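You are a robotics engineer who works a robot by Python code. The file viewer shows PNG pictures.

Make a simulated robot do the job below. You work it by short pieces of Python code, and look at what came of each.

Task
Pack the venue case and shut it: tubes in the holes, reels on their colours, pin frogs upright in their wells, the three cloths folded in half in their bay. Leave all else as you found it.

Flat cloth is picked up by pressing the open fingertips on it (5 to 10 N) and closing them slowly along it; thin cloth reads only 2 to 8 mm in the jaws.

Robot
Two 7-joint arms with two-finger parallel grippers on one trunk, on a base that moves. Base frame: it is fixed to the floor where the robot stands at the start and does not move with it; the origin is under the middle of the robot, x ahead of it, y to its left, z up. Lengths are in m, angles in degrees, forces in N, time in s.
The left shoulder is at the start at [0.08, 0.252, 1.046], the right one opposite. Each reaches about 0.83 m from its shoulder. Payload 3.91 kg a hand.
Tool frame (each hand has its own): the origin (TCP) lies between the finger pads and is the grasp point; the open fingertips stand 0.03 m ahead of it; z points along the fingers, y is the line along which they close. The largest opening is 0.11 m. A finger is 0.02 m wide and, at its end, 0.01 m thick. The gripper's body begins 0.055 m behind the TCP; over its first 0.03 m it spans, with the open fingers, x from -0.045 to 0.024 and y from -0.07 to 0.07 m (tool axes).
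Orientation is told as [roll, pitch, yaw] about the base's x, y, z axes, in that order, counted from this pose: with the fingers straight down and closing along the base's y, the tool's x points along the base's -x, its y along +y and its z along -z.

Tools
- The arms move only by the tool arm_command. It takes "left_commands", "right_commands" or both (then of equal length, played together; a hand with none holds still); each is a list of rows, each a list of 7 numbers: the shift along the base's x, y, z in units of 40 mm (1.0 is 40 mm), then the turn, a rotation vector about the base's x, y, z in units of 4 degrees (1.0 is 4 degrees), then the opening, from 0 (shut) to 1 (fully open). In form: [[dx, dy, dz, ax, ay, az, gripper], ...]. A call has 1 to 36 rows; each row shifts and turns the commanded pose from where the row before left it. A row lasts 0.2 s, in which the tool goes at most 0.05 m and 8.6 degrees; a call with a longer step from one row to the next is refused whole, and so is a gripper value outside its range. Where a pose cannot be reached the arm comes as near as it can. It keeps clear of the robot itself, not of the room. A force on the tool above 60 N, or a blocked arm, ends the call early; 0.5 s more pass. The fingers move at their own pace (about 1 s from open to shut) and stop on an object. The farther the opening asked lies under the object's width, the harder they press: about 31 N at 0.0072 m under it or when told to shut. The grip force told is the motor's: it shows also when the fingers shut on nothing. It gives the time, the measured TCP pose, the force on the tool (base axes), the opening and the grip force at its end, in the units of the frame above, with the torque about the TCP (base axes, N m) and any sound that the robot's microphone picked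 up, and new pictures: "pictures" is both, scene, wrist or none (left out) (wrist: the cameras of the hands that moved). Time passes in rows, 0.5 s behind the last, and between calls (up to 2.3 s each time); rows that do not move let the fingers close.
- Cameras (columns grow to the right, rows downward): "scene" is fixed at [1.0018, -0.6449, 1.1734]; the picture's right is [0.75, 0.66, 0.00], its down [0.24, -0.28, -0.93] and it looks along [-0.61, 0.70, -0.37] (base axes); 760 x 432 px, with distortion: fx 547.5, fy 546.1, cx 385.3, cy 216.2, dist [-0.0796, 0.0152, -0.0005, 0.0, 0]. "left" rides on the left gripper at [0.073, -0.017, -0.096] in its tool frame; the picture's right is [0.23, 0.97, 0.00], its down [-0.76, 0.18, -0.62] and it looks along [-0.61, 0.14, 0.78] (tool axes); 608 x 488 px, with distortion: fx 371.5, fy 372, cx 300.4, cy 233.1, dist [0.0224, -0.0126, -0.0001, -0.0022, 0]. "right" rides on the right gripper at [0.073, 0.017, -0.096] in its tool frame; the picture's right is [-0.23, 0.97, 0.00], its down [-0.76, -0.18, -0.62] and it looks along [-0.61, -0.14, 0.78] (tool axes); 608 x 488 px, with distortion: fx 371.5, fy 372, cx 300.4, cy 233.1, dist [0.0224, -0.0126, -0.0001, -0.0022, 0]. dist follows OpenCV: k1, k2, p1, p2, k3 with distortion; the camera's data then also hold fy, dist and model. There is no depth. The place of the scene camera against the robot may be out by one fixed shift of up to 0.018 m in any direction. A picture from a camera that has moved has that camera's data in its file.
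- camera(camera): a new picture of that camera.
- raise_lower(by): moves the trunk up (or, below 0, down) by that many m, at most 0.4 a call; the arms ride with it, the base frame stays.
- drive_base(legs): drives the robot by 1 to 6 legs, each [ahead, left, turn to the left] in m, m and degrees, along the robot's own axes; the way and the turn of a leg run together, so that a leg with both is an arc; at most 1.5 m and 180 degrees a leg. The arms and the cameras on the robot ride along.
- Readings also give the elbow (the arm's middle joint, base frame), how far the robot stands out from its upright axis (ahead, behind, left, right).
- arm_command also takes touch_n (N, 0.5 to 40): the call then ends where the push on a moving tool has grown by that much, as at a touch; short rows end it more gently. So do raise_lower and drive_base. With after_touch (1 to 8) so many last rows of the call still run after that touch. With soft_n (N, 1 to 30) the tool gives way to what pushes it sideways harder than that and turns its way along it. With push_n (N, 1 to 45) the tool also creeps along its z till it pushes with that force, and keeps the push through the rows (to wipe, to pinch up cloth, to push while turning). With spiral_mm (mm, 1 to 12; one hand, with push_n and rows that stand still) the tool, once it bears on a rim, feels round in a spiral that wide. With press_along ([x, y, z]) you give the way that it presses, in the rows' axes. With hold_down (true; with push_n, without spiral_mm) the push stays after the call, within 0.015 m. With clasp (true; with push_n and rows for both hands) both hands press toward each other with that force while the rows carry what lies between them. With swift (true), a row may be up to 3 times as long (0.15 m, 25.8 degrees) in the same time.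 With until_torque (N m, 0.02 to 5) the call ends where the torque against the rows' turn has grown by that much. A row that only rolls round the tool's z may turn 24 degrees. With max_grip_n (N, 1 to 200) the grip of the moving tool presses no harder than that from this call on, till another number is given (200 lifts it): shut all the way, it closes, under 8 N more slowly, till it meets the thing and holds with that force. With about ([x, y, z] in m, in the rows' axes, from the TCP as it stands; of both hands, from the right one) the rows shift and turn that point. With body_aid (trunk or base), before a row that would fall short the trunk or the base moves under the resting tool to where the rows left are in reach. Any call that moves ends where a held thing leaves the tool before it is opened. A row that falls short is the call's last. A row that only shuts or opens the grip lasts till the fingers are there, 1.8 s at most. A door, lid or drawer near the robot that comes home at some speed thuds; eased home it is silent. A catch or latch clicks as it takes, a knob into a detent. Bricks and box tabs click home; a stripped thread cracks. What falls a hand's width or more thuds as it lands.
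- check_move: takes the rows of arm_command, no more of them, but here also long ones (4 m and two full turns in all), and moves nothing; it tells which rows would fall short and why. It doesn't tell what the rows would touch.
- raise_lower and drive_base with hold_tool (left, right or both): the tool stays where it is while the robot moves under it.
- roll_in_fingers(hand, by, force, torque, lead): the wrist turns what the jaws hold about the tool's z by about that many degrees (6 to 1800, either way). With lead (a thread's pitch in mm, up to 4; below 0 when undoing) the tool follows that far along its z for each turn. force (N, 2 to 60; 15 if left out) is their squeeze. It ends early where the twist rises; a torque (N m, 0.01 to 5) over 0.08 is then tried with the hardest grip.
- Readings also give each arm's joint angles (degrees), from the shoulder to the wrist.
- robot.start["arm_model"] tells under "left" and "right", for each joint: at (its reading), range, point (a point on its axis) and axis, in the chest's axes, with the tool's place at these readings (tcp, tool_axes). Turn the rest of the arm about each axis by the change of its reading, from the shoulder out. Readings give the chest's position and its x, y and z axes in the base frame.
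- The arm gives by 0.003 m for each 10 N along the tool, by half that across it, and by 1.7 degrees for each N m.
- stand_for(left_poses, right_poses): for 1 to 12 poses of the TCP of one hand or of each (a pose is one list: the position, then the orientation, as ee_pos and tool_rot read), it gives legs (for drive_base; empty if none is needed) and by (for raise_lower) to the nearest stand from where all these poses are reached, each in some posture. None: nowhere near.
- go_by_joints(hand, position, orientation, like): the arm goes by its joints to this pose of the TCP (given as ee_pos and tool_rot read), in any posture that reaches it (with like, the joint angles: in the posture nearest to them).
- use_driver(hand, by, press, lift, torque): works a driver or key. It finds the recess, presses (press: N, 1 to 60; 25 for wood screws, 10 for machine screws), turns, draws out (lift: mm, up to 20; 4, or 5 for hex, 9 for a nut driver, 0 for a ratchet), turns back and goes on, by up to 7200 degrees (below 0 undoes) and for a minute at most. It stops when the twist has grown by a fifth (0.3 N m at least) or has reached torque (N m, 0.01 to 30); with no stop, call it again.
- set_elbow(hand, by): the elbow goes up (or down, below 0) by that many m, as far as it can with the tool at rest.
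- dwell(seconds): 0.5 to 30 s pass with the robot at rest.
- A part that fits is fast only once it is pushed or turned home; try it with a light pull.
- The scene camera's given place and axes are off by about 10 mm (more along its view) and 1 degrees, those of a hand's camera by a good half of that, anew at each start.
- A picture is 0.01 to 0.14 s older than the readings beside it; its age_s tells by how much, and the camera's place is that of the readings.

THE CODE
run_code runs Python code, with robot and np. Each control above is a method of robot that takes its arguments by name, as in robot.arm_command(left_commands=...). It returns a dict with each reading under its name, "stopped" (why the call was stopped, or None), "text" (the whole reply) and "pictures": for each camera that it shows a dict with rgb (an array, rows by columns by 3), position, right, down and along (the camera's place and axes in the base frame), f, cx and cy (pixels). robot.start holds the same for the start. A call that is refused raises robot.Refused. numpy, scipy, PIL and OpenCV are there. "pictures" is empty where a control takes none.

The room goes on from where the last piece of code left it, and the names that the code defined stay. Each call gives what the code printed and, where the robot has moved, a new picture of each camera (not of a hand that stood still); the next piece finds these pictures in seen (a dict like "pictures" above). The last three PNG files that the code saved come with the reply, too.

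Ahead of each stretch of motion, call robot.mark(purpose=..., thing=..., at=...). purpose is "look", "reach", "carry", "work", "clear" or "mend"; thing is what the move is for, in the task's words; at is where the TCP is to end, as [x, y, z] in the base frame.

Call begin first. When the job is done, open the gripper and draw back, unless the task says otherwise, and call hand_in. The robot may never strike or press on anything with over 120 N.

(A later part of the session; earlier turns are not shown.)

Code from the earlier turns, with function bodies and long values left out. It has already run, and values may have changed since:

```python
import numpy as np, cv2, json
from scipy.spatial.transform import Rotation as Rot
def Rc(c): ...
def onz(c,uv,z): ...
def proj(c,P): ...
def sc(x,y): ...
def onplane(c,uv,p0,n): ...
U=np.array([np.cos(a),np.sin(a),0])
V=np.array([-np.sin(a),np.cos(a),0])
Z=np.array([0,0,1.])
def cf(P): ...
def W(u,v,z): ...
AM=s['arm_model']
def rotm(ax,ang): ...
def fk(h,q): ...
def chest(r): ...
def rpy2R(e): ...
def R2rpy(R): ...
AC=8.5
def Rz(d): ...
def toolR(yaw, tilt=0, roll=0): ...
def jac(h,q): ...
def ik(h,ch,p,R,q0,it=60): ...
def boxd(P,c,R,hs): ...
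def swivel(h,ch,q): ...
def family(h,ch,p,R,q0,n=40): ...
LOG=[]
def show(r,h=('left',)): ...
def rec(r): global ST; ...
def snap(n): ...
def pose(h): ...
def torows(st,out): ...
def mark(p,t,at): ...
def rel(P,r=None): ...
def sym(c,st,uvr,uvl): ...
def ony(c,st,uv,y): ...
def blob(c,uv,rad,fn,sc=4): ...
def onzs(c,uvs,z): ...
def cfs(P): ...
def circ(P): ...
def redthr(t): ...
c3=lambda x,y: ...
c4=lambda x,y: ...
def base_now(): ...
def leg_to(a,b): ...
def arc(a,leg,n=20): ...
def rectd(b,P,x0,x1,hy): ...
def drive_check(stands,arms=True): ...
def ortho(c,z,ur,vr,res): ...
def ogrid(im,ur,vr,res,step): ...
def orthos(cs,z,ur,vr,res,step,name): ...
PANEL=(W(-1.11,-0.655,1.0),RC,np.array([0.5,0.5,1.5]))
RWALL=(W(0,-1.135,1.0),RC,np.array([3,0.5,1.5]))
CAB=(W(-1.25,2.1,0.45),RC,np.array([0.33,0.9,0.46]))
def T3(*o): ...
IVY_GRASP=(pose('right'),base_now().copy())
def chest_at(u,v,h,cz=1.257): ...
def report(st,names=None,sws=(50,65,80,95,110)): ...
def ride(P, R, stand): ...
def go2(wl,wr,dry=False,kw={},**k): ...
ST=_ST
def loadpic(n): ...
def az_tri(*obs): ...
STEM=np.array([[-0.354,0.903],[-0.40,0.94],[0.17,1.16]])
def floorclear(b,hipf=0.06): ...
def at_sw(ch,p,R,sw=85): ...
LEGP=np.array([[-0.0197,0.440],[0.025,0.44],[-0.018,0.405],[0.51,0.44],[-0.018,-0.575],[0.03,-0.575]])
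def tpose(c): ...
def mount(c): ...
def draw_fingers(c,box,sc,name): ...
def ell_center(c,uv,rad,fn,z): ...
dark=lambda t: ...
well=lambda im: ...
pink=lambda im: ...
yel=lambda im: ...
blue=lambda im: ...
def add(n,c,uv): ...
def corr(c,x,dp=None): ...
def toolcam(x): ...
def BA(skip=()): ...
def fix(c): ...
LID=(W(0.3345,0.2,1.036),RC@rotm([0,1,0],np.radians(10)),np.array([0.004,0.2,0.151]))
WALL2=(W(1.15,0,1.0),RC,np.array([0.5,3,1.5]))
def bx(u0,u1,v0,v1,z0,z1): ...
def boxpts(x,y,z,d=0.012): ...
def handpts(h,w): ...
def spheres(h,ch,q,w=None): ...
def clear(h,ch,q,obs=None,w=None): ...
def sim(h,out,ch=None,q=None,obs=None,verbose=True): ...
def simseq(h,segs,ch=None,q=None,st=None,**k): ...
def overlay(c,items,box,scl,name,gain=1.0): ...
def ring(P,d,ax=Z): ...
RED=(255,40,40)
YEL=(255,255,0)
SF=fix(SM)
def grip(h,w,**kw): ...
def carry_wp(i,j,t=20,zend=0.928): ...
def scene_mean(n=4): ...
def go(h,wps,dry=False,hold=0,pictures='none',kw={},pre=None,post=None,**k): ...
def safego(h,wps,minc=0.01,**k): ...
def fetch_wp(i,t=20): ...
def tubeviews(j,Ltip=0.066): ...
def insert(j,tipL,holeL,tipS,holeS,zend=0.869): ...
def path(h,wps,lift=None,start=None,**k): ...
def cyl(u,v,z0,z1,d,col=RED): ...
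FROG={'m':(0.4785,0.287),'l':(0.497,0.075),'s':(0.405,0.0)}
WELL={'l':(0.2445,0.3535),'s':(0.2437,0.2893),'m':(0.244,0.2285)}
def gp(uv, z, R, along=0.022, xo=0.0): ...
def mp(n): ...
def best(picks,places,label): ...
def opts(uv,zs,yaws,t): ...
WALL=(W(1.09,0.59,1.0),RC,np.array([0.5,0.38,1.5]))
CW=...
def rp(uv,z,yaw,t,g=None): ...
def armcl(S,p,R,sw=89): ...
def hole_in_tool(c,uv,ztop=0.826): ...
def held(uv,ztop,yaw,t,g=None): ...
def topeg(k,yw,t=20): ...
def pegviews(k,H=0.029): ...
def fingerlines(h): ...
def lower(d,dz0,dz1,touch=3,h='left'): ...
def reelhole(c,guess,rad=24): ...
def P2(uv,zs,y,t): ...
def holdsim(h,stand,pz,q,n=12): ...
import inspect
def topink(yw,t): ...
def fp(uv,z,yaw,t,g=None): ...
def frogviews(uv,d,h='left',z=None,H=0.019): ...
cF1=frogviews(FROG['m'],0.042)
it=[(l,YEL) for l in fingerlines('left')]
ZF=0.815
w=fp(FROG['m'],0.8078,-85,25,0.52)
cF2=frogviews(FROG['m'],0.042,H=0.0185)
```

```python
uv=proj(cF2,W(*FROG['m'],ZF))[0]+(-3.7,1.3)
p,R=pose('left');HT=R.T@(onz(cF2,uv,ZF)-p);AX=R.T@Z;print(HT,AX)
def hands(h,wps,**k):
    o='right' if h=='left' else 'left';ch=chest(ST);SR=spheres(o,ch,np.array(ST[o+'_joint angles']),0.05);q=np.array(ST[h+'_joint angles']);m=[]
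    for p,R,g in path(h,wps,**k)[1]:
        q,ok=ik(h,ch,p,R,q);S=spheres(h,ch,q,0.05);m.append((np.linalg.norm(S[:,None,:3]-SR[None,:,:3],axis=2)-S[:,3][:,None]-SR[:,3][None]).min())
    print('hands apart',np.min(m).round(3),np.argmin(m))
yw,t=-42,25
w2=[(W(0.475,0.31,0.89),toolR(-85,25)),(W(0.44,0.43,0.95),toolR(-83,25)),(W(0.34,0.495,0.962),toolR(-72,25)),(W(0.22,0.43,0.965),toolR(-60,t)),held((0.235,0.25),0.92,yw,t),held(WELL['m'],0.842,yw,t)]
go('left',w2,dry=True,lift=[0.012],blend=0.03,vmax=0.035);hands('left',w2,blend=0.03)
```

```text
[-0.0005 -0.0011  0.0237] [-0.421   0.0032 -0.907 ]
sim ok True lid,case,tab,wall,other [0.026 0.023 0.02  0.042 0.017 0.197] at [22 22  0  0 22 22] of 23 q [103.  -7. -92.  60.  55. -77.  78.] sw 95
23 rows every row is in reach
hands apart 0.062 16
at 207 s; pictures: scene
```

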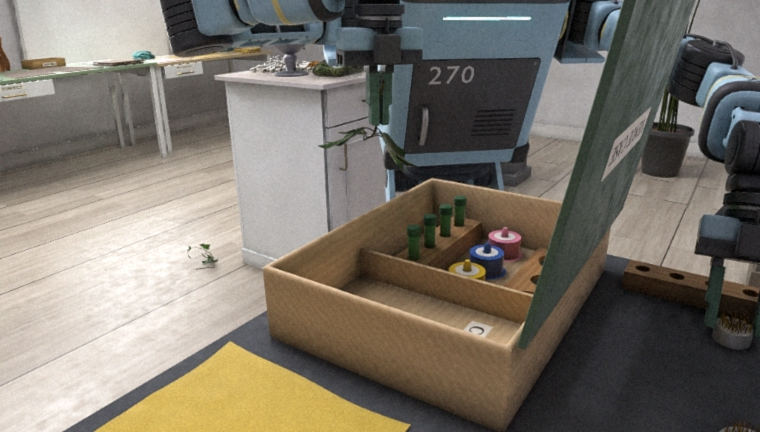

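```python
mark('carry','medium pin frog',w2[-1][0]);r=go('left',w2,lift=[0.012],blend=0.03,vmax=0.035)
WD={'l':0.053,'s':0.032,'m':0.044};FD={'l':0.050,'s':0.030,'m':0.0412}
def wellviews(k,h='left',H=0.0185,o=None):
    p,R=pose(h);top=p+R@HT;ax=R@AX
    it=[(ring(W(*WELL[k],0.811),WD[k]),YEL),(ring(top,FD[k],ax),RED),(ring(top-ax*H,FD[k],ax),RED)]
    c=fix(snap(h));overlay(c,it,(200,60,400,260),5,'l0.png',1.2)
    uv=proj(SF,W(*WELL[k],0.82))[0].astype(int)
    overlay(scene_mean(4),it,(uv[0]-40,uv[1]-45,uv[0]+30,uv[1]+30),11,'s1.png',1.3)
    if o:
        c2=fix(snap(o));uv=proj(c2,W(*WELL[k],0.82))[0].astype(int);overlay(c2,it,(max(0,uv[0]-60),max(0,uv[1]-60),uv[0]+60,uv[1]+60),8,'r0.png',1.2)
    print('frog bottom',cf(top-ax*H),'well',WELL[k],'axis',ax);return c
cW=wellviews('m',o='right')
```

```text
stopped None t 212.0
left case [0.2369 0.2363 0.8635] rot [-0.2, -25.1, -33.4] F [-0.2, 0.1, -1.2] T [0.04, 0.03, 0.01] w 0.0405 g 24.5
   q [101.6, -7.2, -91.3, 60.1, 53.4, -77.2, 77.7] elbow [0.282  0.579  1.0749]
base [-0.1051  0.7342] -47.2 chest [0.3398, 0.3714, 1.1614] out [0.63, 0.28, 0.31, 0.58]
  + left joints allow a turn about the tool's z of [250.0, -120.0]
  + stops so far 3
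frog bottom [0.244  0.2283 0.8237] well (0.244, 0.2285) axis [0.0006 0.0072 1.    ]
at 212 s; pictures: scene, left, l0.png, s1.png, r0.png
```

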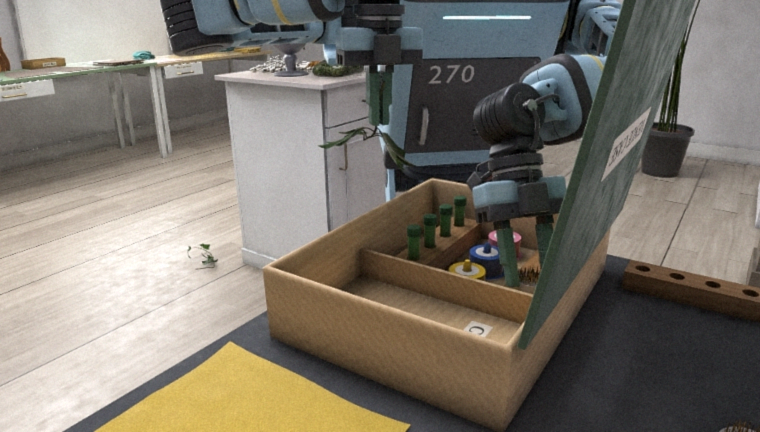

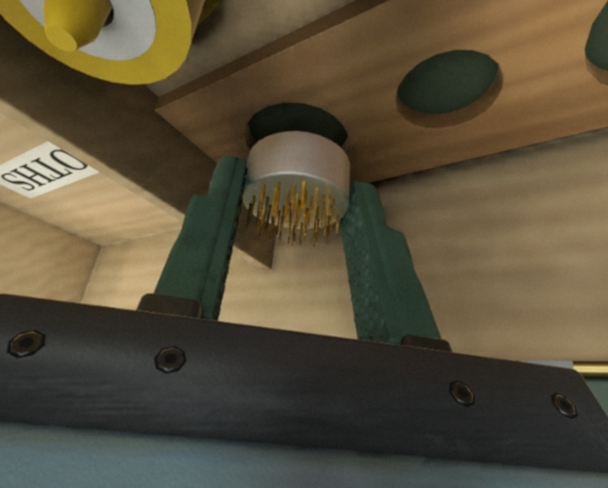

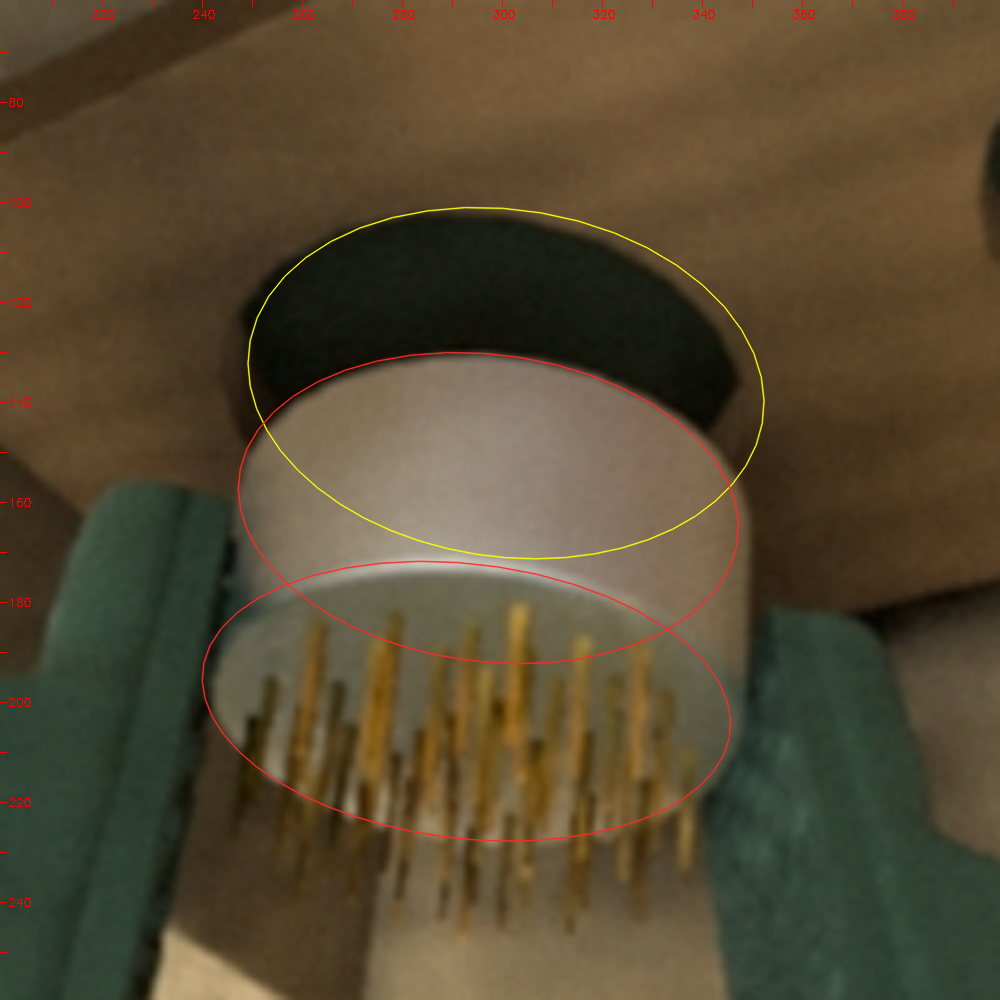

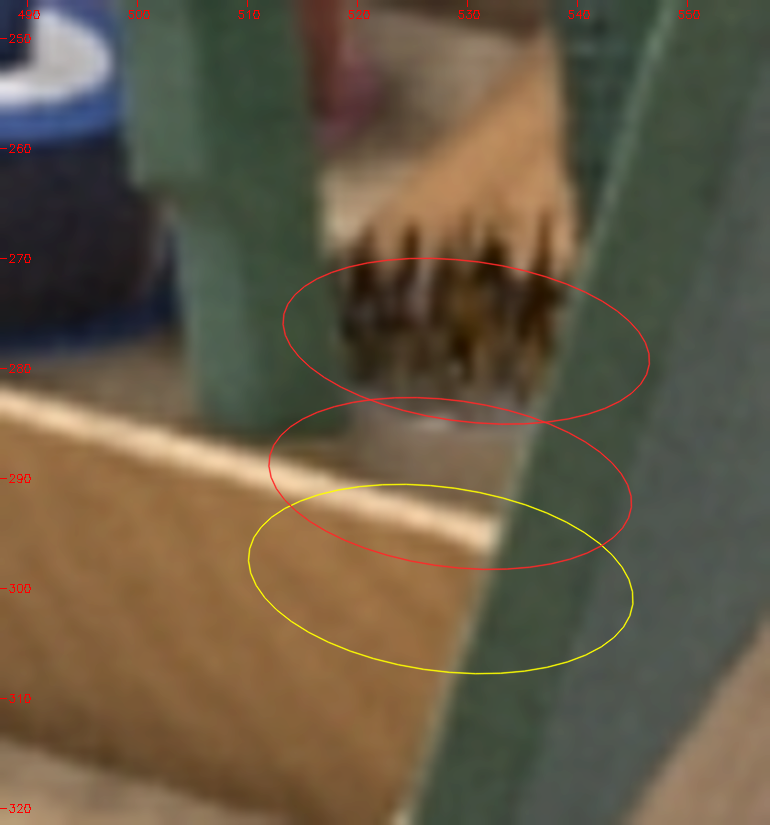

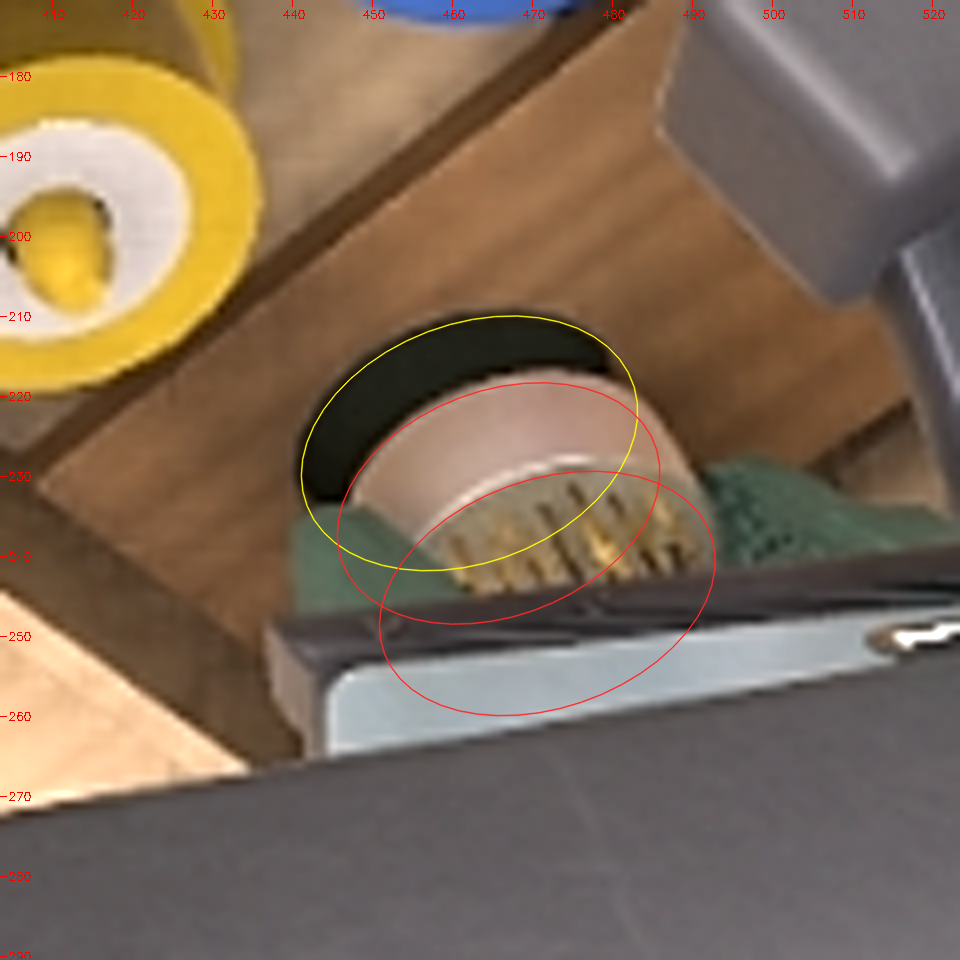

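```python
mark('carry','medium pin frog',held(WELL['m'],0.8235,yw,t)[0]);r=lower((-0.0011,-0.0019),0.005,0.025,touch=3)
cW=wellviews('m',o='right')
```

```text
stopped stopped in row 4 (left hand): the force on the tool changed by as much as was asked; the commanded pose now lies on the row's line, as far along as the tool got t 213.6
left case [0.2359 0.234  0.8455] rot [-0.3, -25.1, -33.4] F [0.1, 0.1, -1.9] T [0.0, 0.02, 0.01] w 0.0405 g 24.5
   q [99.8, -8.3, -91.6, 57.4, 52.0, -75.4, 77.1] elbow [0.2745 0.5772 1.065 ]
base [-0.1051  0.7342] -47.2 chest [0.3397, 0.3715, 1.1614] out [0.63, 0.28, 0.31, 0.58]
  + left joints allow a turn about the tool's z of [250.0, -110.0]
  + stops so far 3
  + stopped in row 4 (left hand) the force on the tool changed by as much as was asked; the commanded pose now lies on the row's line, as far along as the tool got
frog bottom [0.2429 0.2259 0.8057] well (0.244, 0.2285) axis [0.0015 0.0085 1.    ]
at 214 s; pictures: scene, left, l0.png, s1.png, r0.png
```

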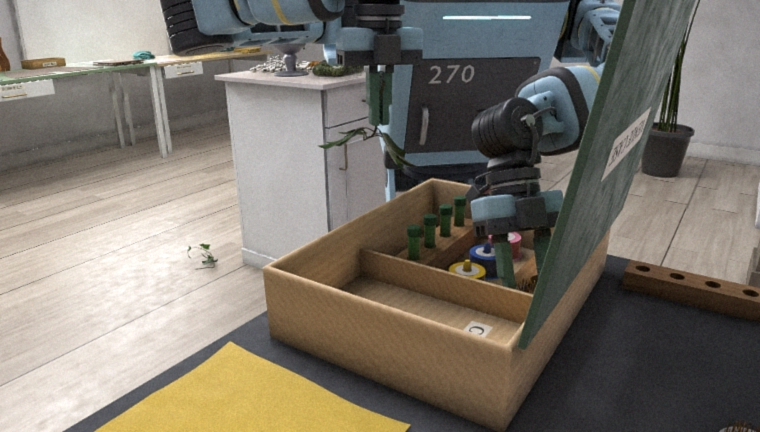

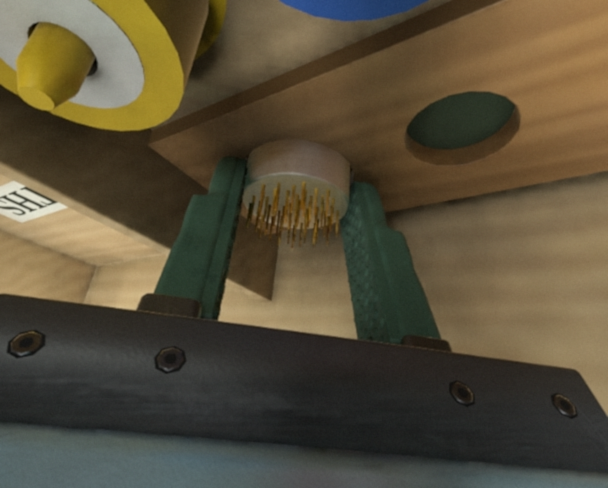

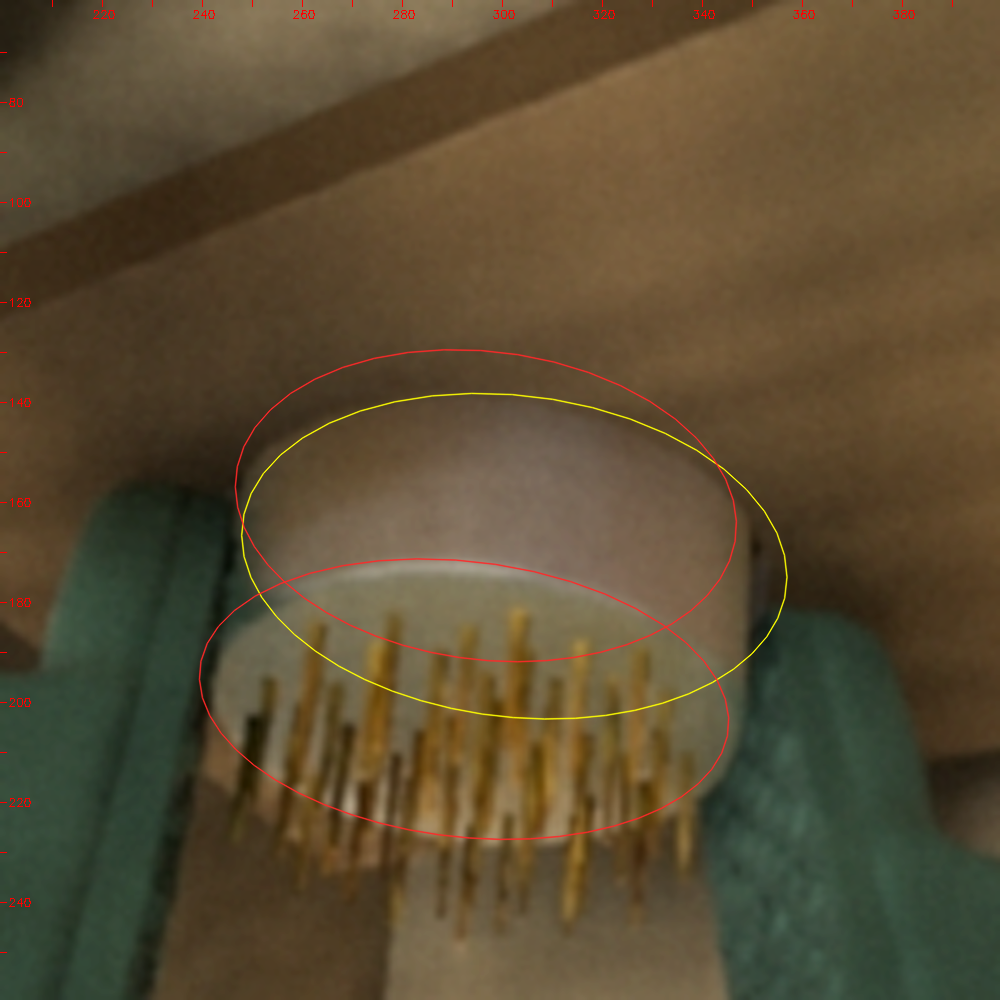

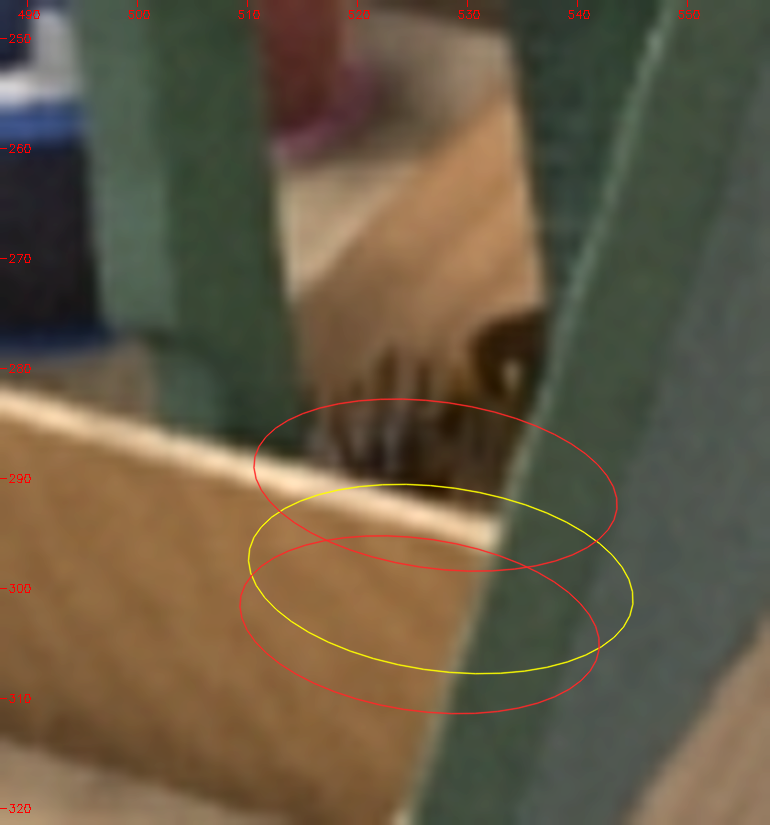

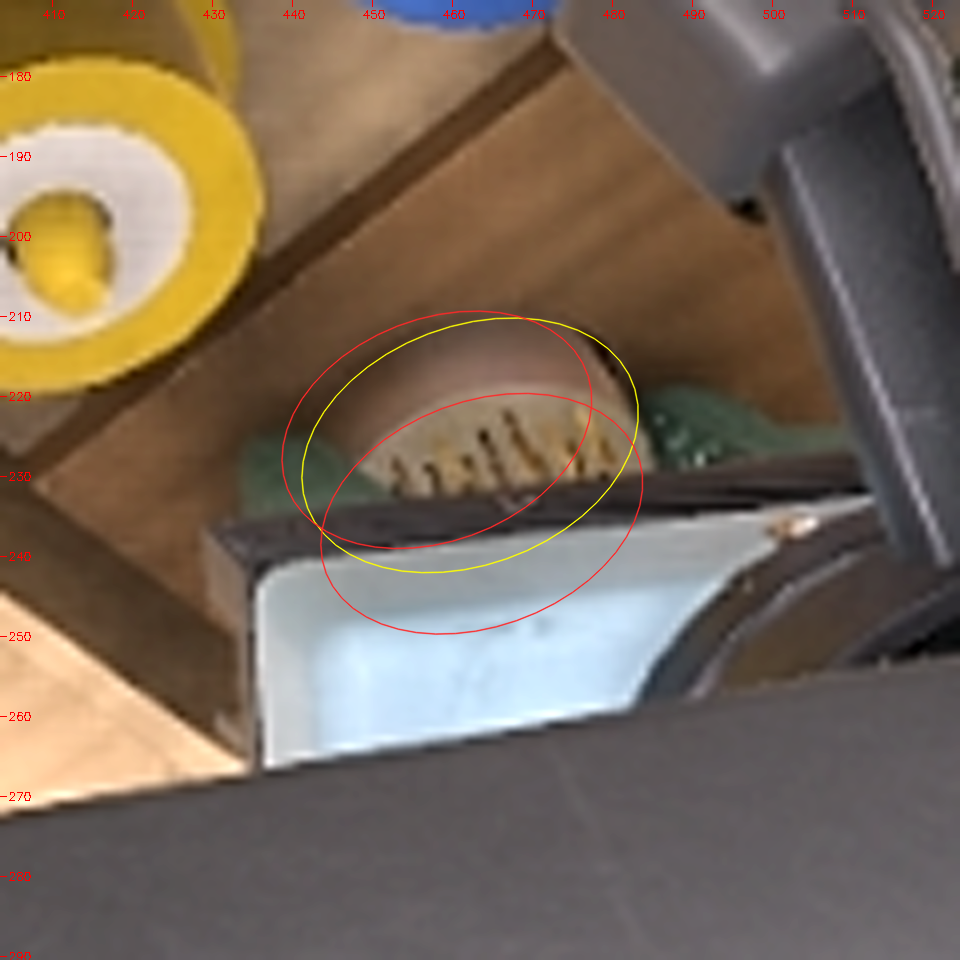

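```python
print(IVY_GRASP if not isinstance(IVY_GRASP,dict) else list(IVY_GRASP)[:5])
def inbase(r,h):
    b=r['robot x, y, heading'];p=np.array(r[h+'_ee_pos']);d=Rz(-b[2])@(p-np.array([b[0],b[1],0]));return d.round(3),round(r[h+'_tool_rot'][2]-b[2])
last=None
for i,r in enumerate(LOG):
    try:
        b=r['robot x, y, heading'];k=(tuple(np.round(b,2)),round(r['chest position'][2],1))
        if k!=last: print(i,r['time_s'],cf([b[0],b[1],0])[:2],round(b[2]-AC,1),r['chest position'][2],'L',*inbase(r,'left'),'R',*inbase(r,'right'))
        last=k
    except Exception as e: pass
```

```text
((array([0.1735, 0.4016, 0.0888]), array([[ 0.9259, -0.3778, -0.0023],
       [-0.3778, -0.9258, -0.0104],
       [ 0.0017,  0.0105, -0.9999]])), array([-0.4922,  0.3912, 91.3   ]))
0 0.0 [-0.4685  0.384 ] -8.6 1.0564 L [0.518 0.111 1.032] 0 R [ 0.378 -0.206  0.958] 0
1 7.3 [-0.4541  0.4966] -13.2 1.0567 L [0.517 0.108 1.032] 0 R [ 0.375 -0.208  0.958] 0
4 17.4 [-0.454   0.4966] -13.2 1.257 L [0.363 0.249 1.199] 20 R [ 0.377 -0.208  1.156] 0
5 21.9 [-0.2968  0.4162] -49.5 1.2571 L [0.363 0.251 1.2  ] 20 R [ 0.376 -0.206  1.157] 0
6 23.5 [-0.2967  0.4161] -49.6 1.2571 L [0.363 0.252 1.2  ] 20 R [ 0.376 -0.206  1.158] 0
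7 30.2 [-0.4922  0.3912] 91.3 1.2573 L [0.366 0.246 1.201] 20 R [ 0.377 -0.211  1.158] 0
8 35.7 [-0.4922  0.3912] 91.3 0.8516 L [0.365 0.247 0.802] 20 R [ 0.377 -0.211  0.758] 0
9 37.3 [-0.4922  0.3911] 91.3 0.7705 L [0.366 0.247 0.716] 20 R [ 0.379 -0.211  0.675] 0
16 61.8 [-0.4923  0.3913] 91.3 1.16 L [0.366 0.247 1.104] 20 R [ 0.442 -0.253  0.968] 9
18 77.3 [-0.3136  0.6243] -50.4 1.1581 L [0.283 0.541 1.021] -18 R [ 0.424 -0.246  1.039] 10
19 78.8 [-0.2593  0.6193] -61.4 1.1581 L [0.286 0.542 1.021] -18 R [ 0.423 -0.246  1.039] 9
36 140.3 [-0.1262  0.7171] -70.4 1.1589 L [0.363 0.363 0.96 ] -49 R [ 0.425 -0.247  1.04 ] 10
40 148.2 [-0.1182  0.7216] -61.6 1.1594 L [0.478 0.428 0.954] -19 R [ 0.425 -0.249  1.04 ] 10
41 151.5 [-0.1181  0.7216] -61.5 1.1585 L [0.505 0.039 0.902] 7 R [ 0.424 -0.249  1.04 ] 10
48 180.9 [-0.0877  0.7417] -99.2 1.1603 L [0.315 0.577 0.91 ] -46 R [ 0.423 -0.246  1.039] 10
52 194.4 [-0.1051  0.7342] -47.2 1.16 L [0.652 0.132 0.92 ] -67 R [ 0.422 -0.248  1.039] 9
at 214 s; pictures: none, as the robot has not moved
```

```python
def fromb(x,y,z,b=None):
    b=base_now() if b is None else b;return W(b[0],b[1],0)+Rz(b[2]+AC)@np.array([x,y,z])
g=0.051/0.11;p0,R0=pose('left');hb=base_now()[2]
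wp=[(p0+Z*0.07-0.01*U+0.015*V,R0,g),(W(0.21,0.42,1.0),toolR(-40,14),g),(fromb(0.366,0.247,1.10),toolR(hb+15,0),g)]
go('left',wp,dry=True,pre=0.051,lift=[0.02],blend=0.04);hands('left',wp,blend=0.04)
for i in range(7,18):
    r=LOG[i];print(i,r['time_s'],r['chest position'][2],'R',cf(np.array(r['right_ee_pos'])),r['right_tool_rot'],'elb',cf(np.array(r['right_elbow'])),'L',cf(np.array(r['left_ee_pos'])))
print(STEM,LEGP)
```

```text
sim ok True lid,case,tab,wall,other [0.027 0.019 0.037 0.076 0.009 0.199] at [ 0  0  0 14  0  0] of 16 q [ 111.   55.  -57.  128.  107. -115.   91.] sw 108
17 rows every row is in reach
hands apart 0.062 2
7 30.2 1.2573 R [-0.2895  0.7733  1.1578] [0.0, 0.3, 99.5] elb [-0.025   0.6622  1.234 ] L [-0.7466  0.7514  1.2006]
8 35.7 0.8516 R [-0.2896  0.7732  0.7584] [-0.2, 0.2, 99.5] elb [-0.0159  0.7711  0.8079] L [-0.7471  0.7509  0.8015]
9 37.3 0.7705 R [-0.2894  0.775   0.6747] [0.0, 0.3, 99.5] elb [-0.0165  0.7944  0.7221] L [-0.7471  0.7513  0.7162]
10 40.4 0.7701 R [-0.2152  0.7353  0.249 ] [0.2, 0.2, 98.5] elb [0.0349 0.6584 0.603 ] L [-0.747   0.7516  0.7157]
11 43.0 0.7701 R [-0.2382  0.7593  0.1559] [0.0, -0.1, 158.8] elb [-0.0227  0.7115  0.5609] L [-0.7469  0.7515  0.7158]
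12 46.2 0.7701 R [-0.2378  0.7568  0.0884] [-0.4, 0.1, 158.2] elb [-0.0594  0.7099  0.526 ] L [-0.7469  0.7514  0.7158]
13 51.7 0.7701 R [-0.2377  0.7566  0.0883] [-0.4, 0.1, 158.2] elb [-0.0594  0.7098  0.525 ] L [-0.7469  0.7515  0.7158]
14 52.9 0.7701 R [-0.2379  0.7574  0.0888] [0.6, 0.1, 157.8] elb [-0.0592  0.7119  0.527 ] L [-0.7469  0.7514  0.7158]
15 56.6 0.7706 R [-0.2497  0.8389  0.579 ] [-1.0, -0.1, 109.1] elb [0.0353 0.7353 0.7331] L [-0.7469  0.7515  0.7158]
16 61.8 1.16 R [-0.2496  0.8393  0.9677] [-1.0, 0.0, 109.2] elb [0.0004 0.6787 1.0821] L [-0.7472  0.7516  1.1044]
17 64.5 1.1582 R [-0.2523  0.8197  1.0395] [-1.0, -0.1, 109.1] elb [0.0091 0.6803 1.1529] L [-1.0367  0.6635  1.0216]
[[-0.354  0.903]
 [-0.4    0.94 ]
 [ 0.17   1.16 ]] [[-0.0197  0.44  ]
 [ 0.025   0.44  ]
 [-0.018   0.405 ]
 [ 0.51    0.44  ]
 [-0.018  -0.575 ]
 [ 0.03   -0.575 ]]
at 214 s; pictures: scene
```

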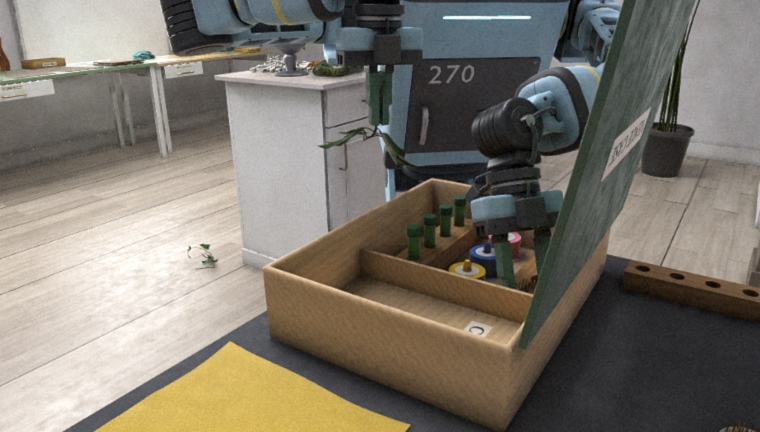

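```python
wp=[(p0+Z*0.07-0.01*U+0.015*V,R0,g),(W(0.215,0.42,0.99),toolR(-42,14),g),(fromb(0.41,0.25,1.04),toolR(hb,0),g)]
ok,m=go('left',wp,dry=True,pre=0.051,lift=[0.02],blend=0.04)
if ok and m[0]>0.015:
    mark('clear','medium pin frog',wp[-1][0]);r=go('left',wp,pre=0.051,lift=[0.02],blend=0.04)
G=(-0.492,0.391,91.3)
legs=drive_check([(-0.265,0.617,-45),(-0.38,0.51,10),G])
cR1=snap('right')
overlay(cR1,[],(360,0,608,260),4,'r0.png',1.0)
```

```text
sim ok True lid,case,tab,wall,other [0.027 0.019 0.037 0.077 0.009 0.199] at [ 0  0  0 13  0  0] of 15 q [ 107.   56.  -66.  123.   96. -107.   68.] sw 103
16 rows every row is in reach
stopped None t 217.5
left case [0.3566 0.6047 1.04  ] rot [0.1, -0.3, -38.7] F [0.3, -0.1, 0.2] T [0.02, 0.04, 0.01] w 0.0505 g 0.0
   q [111.1, 56.8, -70.5, 123.6, 96.9, -104.6, 67.5] elbow [0.4533 0.8868 1.149 ]
base [-0.1051  0.7342] -47.2 chest [0.3396, 0.3717, 1.1619] out [0.47, 0.28, 0.59, 0.58]
  + left joints allow a turn about the tool's z of [240.0, -100.0]
  + stops so far 3
[-0.026 -0.196  2.2  ] ivy,leg,edge [0.282 0.289 0.179]  left [0.114 0.139 0.213 0.077 0.183 0.284] right [0.273 0.12  0.212 0.526 0.139 0.224]
[-0.081 -0.142 55.   ] ivy,leg,edge [0.3   0.302 0.204]  left [0.126 0.139 0.213 0.242 0.183 0.284] right [0.206 0.12  0.212 0.458 0.127 0.224]
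[-0.178  0.012 81.3  ] ivy,leg,edge [0.394 0.367 0.237]  left [0.484 0.405 0.387 0.561 0.439 0.315] right [0.178 0.12  0.212 0.421 0.127 0.251]
at 217 s; pictures: scene, left, r0.png
```

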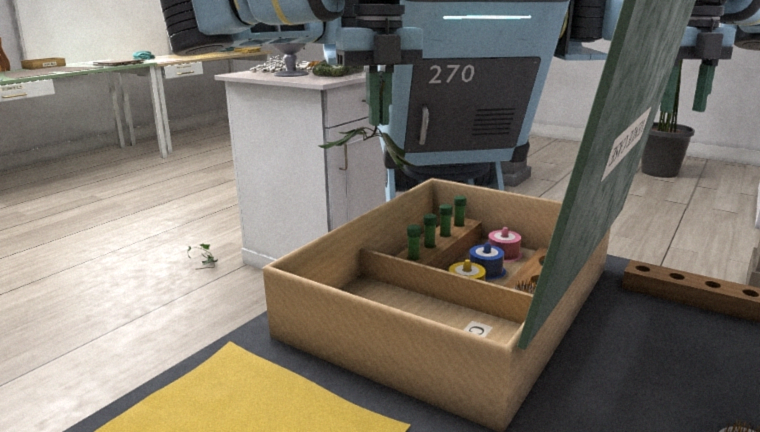

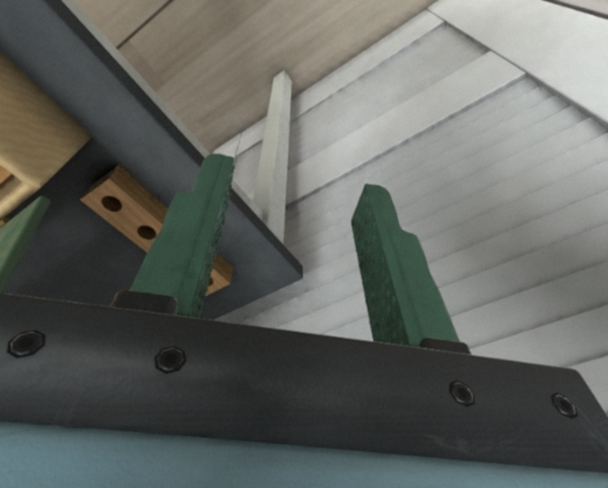

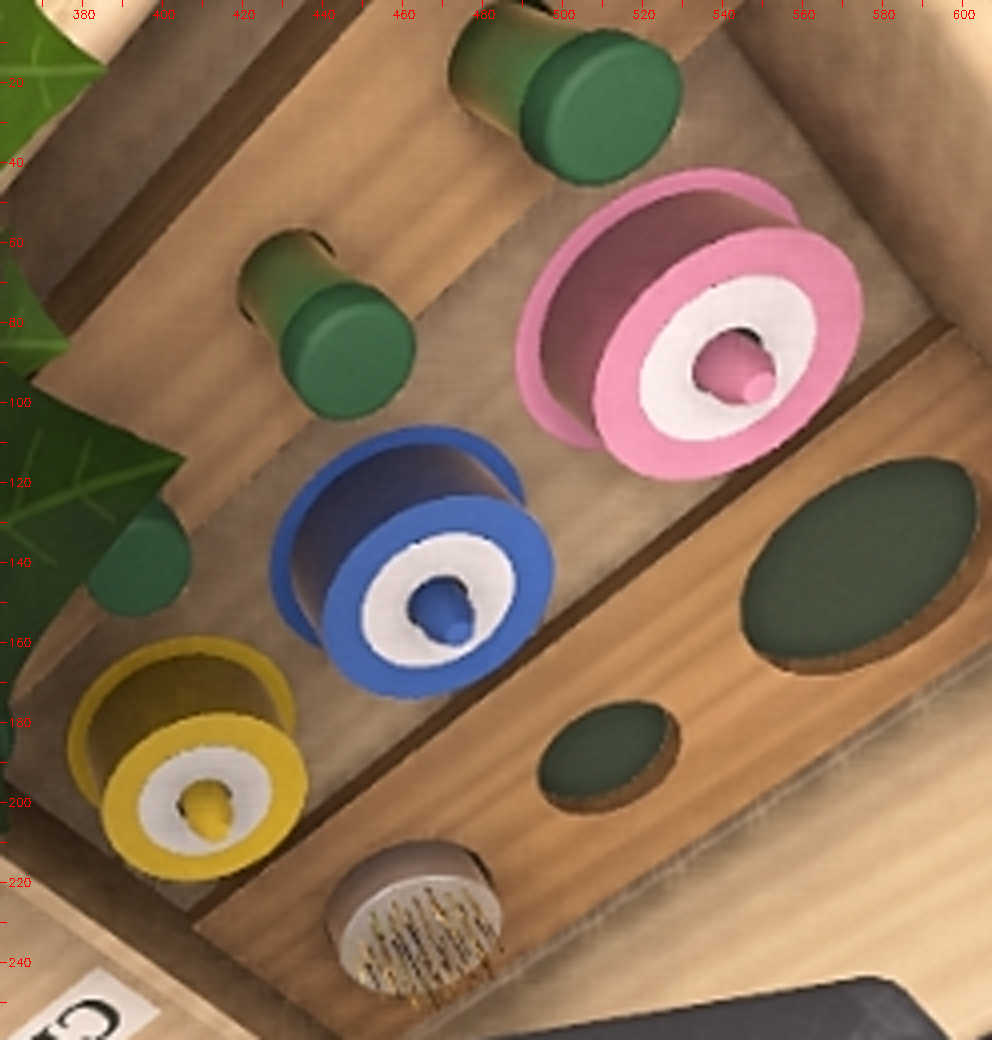

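```python
qR=np.array(ST['right_joint angles'])
def standsim(h,stand,cz,segs,q0=None,st0=None,blend=0.03):
    ch=chest_at(*stand,cz);sg=1 if h=='left' else -1
    st=st0 or (fromb(0.42,sg*0.248,cz-0.12,stand),toolR(stand[2],0))
    q,ok=ik(h,ch,st[0],st[1],np.array(ST[h+'_joint angles']) if q0 is None else q0)
    return simseq(h,segs,ch=ch,q=q,st=st,blend=blend)
for stand in ((-0.17,-0.03,10),(-0.17,-0.03,25),(-0.17,-0.12,20)):
    print(stand,floorclear(stand))
    standsim('right',stand,1.16,[[(W(0.36,-0.14,0.96),toolR(30,20),0.6),fp((0.498,0.075),0.85,60,25),fp((0.498,0.075),0.808,60,25)],
      [fp((0.48,0.0),0.9,55,25),(W(0.34,-0.11,0.97),toolR(45,25)),(W(0.2,-0.02,0.97),toolR(45,25)),fp((0.22,0.33),0.93,52,25),fp(WELL['l'],0.817,52,25)],
      [fp((0.22,0.33),0.93,52,25),(W(0.2,-0.02,0.97),toolR(35,25)),(W(0.34,-0.11,0.97),toolR(35,25)),fp((0.41,0.0),0.85,60,25),fp((0.41,0.0),0.808,60,25)],
      [fp((0.41,-0.03),0.9,55,25),(W(0.34,-0.11,0.97),toolR(45,25)),(W(0.2,-0.02,0.97),toolR(35,25)),fp((0.23,0.28),0.93,30,25),fp(WELL['s'],0.817,30,25)]])
```

```text
(-0.17, -0.03, 10) [0.951  0.4608 0.0364]
sim ok False lid,case,tab,wall,other [0.019 0.077 0.003 0.103 0.159 0.097] at [ 8 13 13 12 13  0] of 14 q [ 100.    5.  -94.   45.  -90.   53. -172.] sw 89
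sim ok False lid,case,tab,wall,other [-0.012 -0.004 -0.011  0.105  0.006  0.124] at [24 24 24  0 24  7] of 25 q [  92.  -23.  -90.   41. -124.   64. -143.] sw 104
sim ok False lid,case,tab,wall,other [-0.004 -0.004  0.008  0.183  0.003  0.127] at [ 1  0 22 22  0 16] of 23 q [  96.   29.  -90.   87. -109.   57. -169.] sw 94
sim ok False lid,case,tab,wall,other [0.005 0.008 0.014 0.184 0.    0.121] at [ 1 20 20  0 20  5] of 21 q [  95.  -23.  -95.   59. -129.   74. -111.] sw 100
(-0.17, -0.03, 25) [ 0.951   0.4608 -0.0017]
sim ok False lid,case,tab,wall,other [0.019 0.081 0.008 0.095 0.163 0.121] at [ 6  5 11 11 11  2] of 12 q [  99.   34.  -93.   73. -101.   52. -172.] sw 88
sim ok False lid,case,tab,wall,other [ 0.013 -0.     0.017  0.099  0.003  0.114] at [24 24 24  0 24  7] of 25 q [ 100.  -12.  -97.   62. -120.   64. -125.] sw 92
sim ok False lid,case,tab,wall,other [-0.001  0.004  0.008  0.183  0.023  0.121] at [20  0 22 22  0 16] of 23 q [ 100.   51.  -98.  104. -113.   51. -155.] sw 84
sim ok False lid,case,tab,wall,other [0.005 0.019 0.017 0.184 0.003 0.115] at [ 1 20 20  0 20  5] of 21 q [ 101.   -6. -100.   78. -125.   76.  -94.] sw 90
(-0.17, -0.12, 20) [1.0394 0.4797 0.0096]
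sim ok False lid,case,tab,wall,other [0.019 0.082 0.005 0.098 0.16  0.075] at [ 7  6 12 11 12  0] of 13 q [ 102.    7.  -98.   44.  -90.   51. -172.] sw 85
sim ok False lid,case,tab,wall,other [-0.014 -0.004 -0.006  0.101  0.012  0.114] at [23 23 24  0 24  7] of 25 q [  97.  -23.  -98.   32. -114.   61. -138.] sw 92
sim ok False lid,case,tab,wall,other [-0.015 -0.004  0.008  0.183  0.025  0.119] at [ 0  0 22 22  0 16] of 23 q [ 100.   29.  -97.   87. -111.   54. -155.] sw 87
sim ok False lid,case,tab,wall,other [-0.004 -0.004 -0.004  0.184  0.018  0.113] at [20 20 20  0 20  5] of 21 q [  94.  -23.  -90.   36. -130.   71. -116.] sw 102
at 217 s; pictures: none, as the robot has not moved
```

```python
import time,itertools
def reachq(h,ch,stand,cz,p,R,n=4):
    sg=1 if h=='left' else -1
    p0,R0=fromb(0.42,sg*0.248,cz-0.12,stand),toolR(stand[2],0)
    q=np.array([113.8,54.2,-73.7,120.4,-83.6*-sg,104.3*-sg,-122.6*-sg]) if h=='right' else np.array([111.1,56.8,-70.5,123.6,96.9,-104.6,67.5])
    rv=Rot.from_matrix(R@R0.T).as_rotvec()
    for a in np.linspace(0,1,n+1):
        q,ok=ik(h,ch,p0+a*(p-p0),Rot.from_rotvec(a*rv).as_matrix()@R0,q,it=25)
    return q,ok
def marg(h,q):
    rg=np.array(AM[h]['range']);return np.minimum(q-rg[:,0],rg[:,1]-q).min()
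OB2=(LID,CW,[WALL,WALL2],[PANEL,RWALL,CAB])
def best(h,stand,cz,uv,z,t,yaws,w):
    ch=chest_at(*stand,cz);res=[]
    for y in yaws:
        p,R,_=fp(uv,z,y,t);q,ok=reachq(h,ch,stand,cz,p,R)
        if ok and marg(h,q)>3: res.append((round(min(clear(h,ch,q,OB2,w)),3),y,round(marg(h,q))))
    return max(res) if res else (-1,0,0)
t0=time.time()
for stand in ((-0.2,-0.03,25),(-0.2,0.08,25),(-0.19,0.15,15),(-0.22,0.1,40)):
    for cz in (1.16,):
        for t in (25,35):
            print(stand,cz,t,floorclear(stand).round(3),'pl',best('right',stand,cz,(0.498,0.075),0.808,t,(15,30,45,60),0.065),'wl',best('right',stand,cz,WELL['l'],0.817,t,(30,40,50,60),0.057),
              'ps',best('right',stand,cz,(0.41,0.0),0.808,t,(30,45,60,75),0.045),'ws',best('right',stand,cz,WELL['s'],0.817,t,(0,15,30,45),0.037))
print(time.time()-t0)
```

```text
(-0.2, -0.03, 25) 1.16 25 [0.946 0.472 0.027] pl (0.029, 45, 12) wl (0.006, 60, 13) ps (0.005, 60, 7) ws (0.032, 15, 15)
(-0.2, -0.03, 25) 1.16 35 [0.946 0.472 0.027] pl (0.034, 45, 20) wl (0.007, 60, 19) ps (0.008, 60, 10) ws (0.033, 15, 14)
(-0.2, 0.08, 25) 1.16 25 [0.837 0.372 0.028] pl (0.024, 45, 8) wl (0.006, 60, 34) ps (-0.003, 45, 20) ws (0.028, 0, 22)
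(-0.2, 0.08, 25) 1.16 35 [0.837 0.372 0.028] pl (0.034, 45, 14) wl (0.007, 60, 25) ps (-0.002, 45, 27) ws (0.03, 0, 18)
(-0.19, 0.15, 15) 1.16 25 [0.771 0.308 0.042] pl (-0.005, 30, 20) wl (0.006, 60, 33) ps (-0.003, 45, 7) ws (0.032, 15, 28)
(-0.19, 0.15, 15) 1.16 35 [0.771 0.308 0.042] pl (-0.001, 30, 28) wl (0.007, 60, 25) ps (-0.002, 45, 10) ws (0.033, 15, 19)
(-0.22, 0.1, 40) 1.16 25 [0.814 0.366 0.017] pl (0.024, 45, 11) wl (-0.011, 30, 31) ps (-0.003, 45, 21) ws (-0.015, 0, 18)
(-0.22, 0.1, 40) 1.16 35 [0.814 0.366 0.017] pl (0.031, 45, 19) wl (-0.011, 30, 18) ps (-0.002, 45, 26) ws (-0.007, 45, 14)
0.9736151695251465
at 217 s; pictures: none, as the robot has not moved
```

```python
t0=time.time();RES=[]
for hd,u in ((20,-0.195),(35,-0.225),(50,-0.24),(65,-0.25)):
  for v in (-0.25,-0.15,-0.05,0.05):
    stand=(u,v,hd)
    for cz in (1.1,1.18):
        for t in (30,42):
            a=[best('right',stand,cz,(0.498,0.075),0.809,t,(30,45,60,75),0.065),best('right',stand,cz,WELL['l'],0.818,t,(45,55,62,70),0.057),
              best('right',stand,cz,(0.41,0.0),0.809,t,(45,60,70,80,90),0.045),best('right',stand,cz,WELL['s'],0.818,t,(15,30,45,60),0.037)]
            RES.append((min(x[0] for x in a),sum(min(x[0],0.03) for x in a),stand,cz,t,floorclear(stand).round(3),a))
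for x in sorted(RES,key=lambda x:-x[1])[:25]: print(x[2:])
print(time.time()-t0)
```

```text
((-0.225, -0.15, 35), 1.1, 42, array([1.061, 0.473, 0.03 ]), [(0.063, 60, 6), (0.009, 62, 16), (0.02, 70, 6), (0.034, 15, 8)])
((-0.24, -0.25, 50), 1.1, 42, array([1.159, 0.394, 0.023]), [(0.063, 60, 13), (0.009, 62, 19), (0.02, 70, 17), (0.034, 15, 9)])
((-0.24, -0.15, 50), 1.1, 42, array([1.059, 0.479, 0.023]), [(0.063, 60, 14), (0.009, 62, 24), (0.02, 70, 12), (0.034, 15, 21)])
((-0.24, -0.15, 50), 1.18, 42, array([1.059, 0.479, 0.023]), [(0.063, 60, 10), (0.009, 62, 23), (0.02, 70, 14), (0.034, 15, 21)])
((-0.25, -0.25, 65), 1.1, 42, array([1.158, 0.399, 0.023]), [(0.063, 60, 21), (0.009, 62, 26), (0.02, 70, 24), (0.034, 15, 24)])
((-0.25, -0.25, 65), 1.18, 42, array([1.158, 0.399, 0.023]), [(0.063, 60, 21), (0.009, 62, 27), (0.02, 70, 32), (0.034, 15, 23)])
((-0.25, -0.15, 65), 1.18, 42, array([1.058, 0.484, 0.023]), [(0.063, 60, 25), (0.009, 62, 17), (0.02, 70, 27), (0.034, 15, 20)])
((-0.24, -0.15, 50), 1.18, 30, array([1.059, 0.479, 0.023]), [(0.04, 45, 26), (0.008, 62, 29), (0.015, 70, 5), (0.032, 15, 28)])
((-0.25, -0.25, 65), 1.18, 30, array([1.158, 0.399, 0.023]), [(0.064, 60, 6), (0.008, 62, 22), (0.015, 70, 15), (0.032, 15, 31)])
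((-0.225, -0.15, 35), 1.1, 30, array([1.061, 0.473, 0.03 ]), [(0.043, 45, 22), (0.007, 62, 8), (0.015, 70, 3), (0.032, 15, 8)])
((-0.24, -0.15, 50), 1.1, 30, array([1.059, 0.479, 0.023]), [(0.066, 60, 6), (0.007, 62, 37), (0.015, 70, 7), (0.032, 15, 24)])
((-0.25, -0.25, 65), 1.1, 30, array([1.158, 0.399, 0.023]), [(0.066, 60, 11), (0.007, 62, 35), (0.015, 70, 14), (0.032, 15, 27)])
((-0.25, -0.15, 65), 1.18, 30, array([1.058, 0.484, 0.023]), [(0.062, 60, 8), (0.007, 62, 36), (0.014, 70, 11), (0.032, 15, 31)])
((-0.24, -0.05, 50), 1.18, 42, array([0.96 , 0.506, 0.023]), [(0.063, 60, 6), (0.008, 62, 15), (0.011, 60, 23), (0.031, 15, 17)])
((-0.195, -0.05, 20), 1.1, 42, array([0.966, 0.488, 0.034]), [(0.026, 45, 26), (0.009, 62, 14), (0.011, 60, 14), (0.034, 15, 5)])
((-0.225, -0.05, 35), 1.18, 42, array([0.962, 0.5  , 0.03 ]), [(0.026, 45, 31), (0.009, 62, 20), (0.011, 60, 20), (0.034, 15, 18)])
((-0.225, 0.05, 35), 1.18, 42, array([0.863, 0.411, 0.03 ]), [(0.026, 45, 27), (0.009, 62, 14), (0.011, 60, 4), (0.033, 15, 13)])
((-0.225, -0.05, 35), 1.1, 42, array([0.962, 0.5  , 0.03 ]), [(0.026, 45, 31), (0.008, 62, 24), (0.011, 60, 18), (0.033, 15, 19)])
((-0.195, -0.05, 20), 1.18, 42, array([0.966, 0.488, 0.034]), [(0.026, 45, 22), (0.009, 62, 10), (0.011, 60, 10), (0.028, 30, 10)])
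((-0.225, -0.15, 35), 1.18, 42, array([1.061, 0.473, 0.03 ]), [(0.026, 45, 30), (0.009, 62, 6), (0.011, 60, 25), (0.028, 30, 11)])
((-0.195, -0.05, 20), 1.1, 30, array([0.966, 0.488, 0.034]), [(0.038, 45, 17), (0.008, 62, 8), (0.005, 60, 10), (0.032, 15, 6)])
((-0.225, -0.05, 35), 1.18, 30, array([0.962, 0.5  , 0.03 ]), [(0.033, 45, 18), (0.007, 62, 26), (0.005, 60, 11), (0.032, 15, 24)])
((-0.225, -0.05, 35), 1.1, 30, array([0.962, 0.5  , 0.03 ]), [(0.042, 45, 22), (0.007, 62, 31), (0.005, 60, 12), (0.026, 15, 23)])
((-0.24, -0.05, 50), 1.18, 30, array([0.96 , 0.506, 0.023]), [(0.036, 45, 26), (0.007, 62, 33), (0.005, 60, 18), (0.025, 15, 29)])
((-0.195, 0.05, 20), 1.18, 42, array([0.868, 0.397, 0.034]), [(0.026, 45, 18), (0.009, 62, 18), (-0.003, 45, 25), (0.034, 15, 14)])
10.372917413711548
at 217 s; pictures: none, as the robot has not moved
```

```python
legs=drive_check([(-0.285,0.600,-47.2),(-0.40,0.49,20),G])
IVY=W(-0.305,0.735,0.088)
mark('mend','ivy sprig',fromb(0.42,-0.248,1.04,G))
r=rec(robot.drive_base(legs=[[float(x) for x in l] for l in legs]));show(r,('right',));print(base_now())
```

```text
[-0.024 -0.223  0.   ] ivy,leg,edge [0.284 0.287 0.179]  left [0.106 0.126 0.213 0.077 0.155 0.272] right [0.273 0.12  0.212 0.526 0.139 0.191]
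[-0.091 -0.142 67.2  ] ivy,leg,edge [0.311 0.31  0.203]  left [0.124 0.126 0.213 0.257 0.155 0.272] right [0.2   0.12  0.212 0.452 0.127 0.191]
[-0.143  0.021 71.3  ] ivy,leg,edge [0.416 0.384 0.234]  left [0.563 0.451 0.423 0.638 0.49  0.321] right [0.175 0.12  0.212 0.417 0.128 0.251]
stopped None t 231.8
right case [-0.2641  0.8177  1.0396] rot [-1.0, -0.1, 109.6] F [-0.3, 0.3, -0.4] T [-0.04, -0.07, 0.0] w 0.0032 g 8.4
   q [113.5, 54.2, -73.8, 120.4, -83.9, 104.1, -122.7] elbow [-0.0003  0.6796  1.1561]
base [-0.4932  0.3867] 91.4 chest [-0.0357, 0.0383, 1.162] out [0.47, 0.28, 0.58, 0.58]
  + stops so far 3
[-0.4932  0.3867 91.4   ]
at 232 s; pictures: scene, right, left
```

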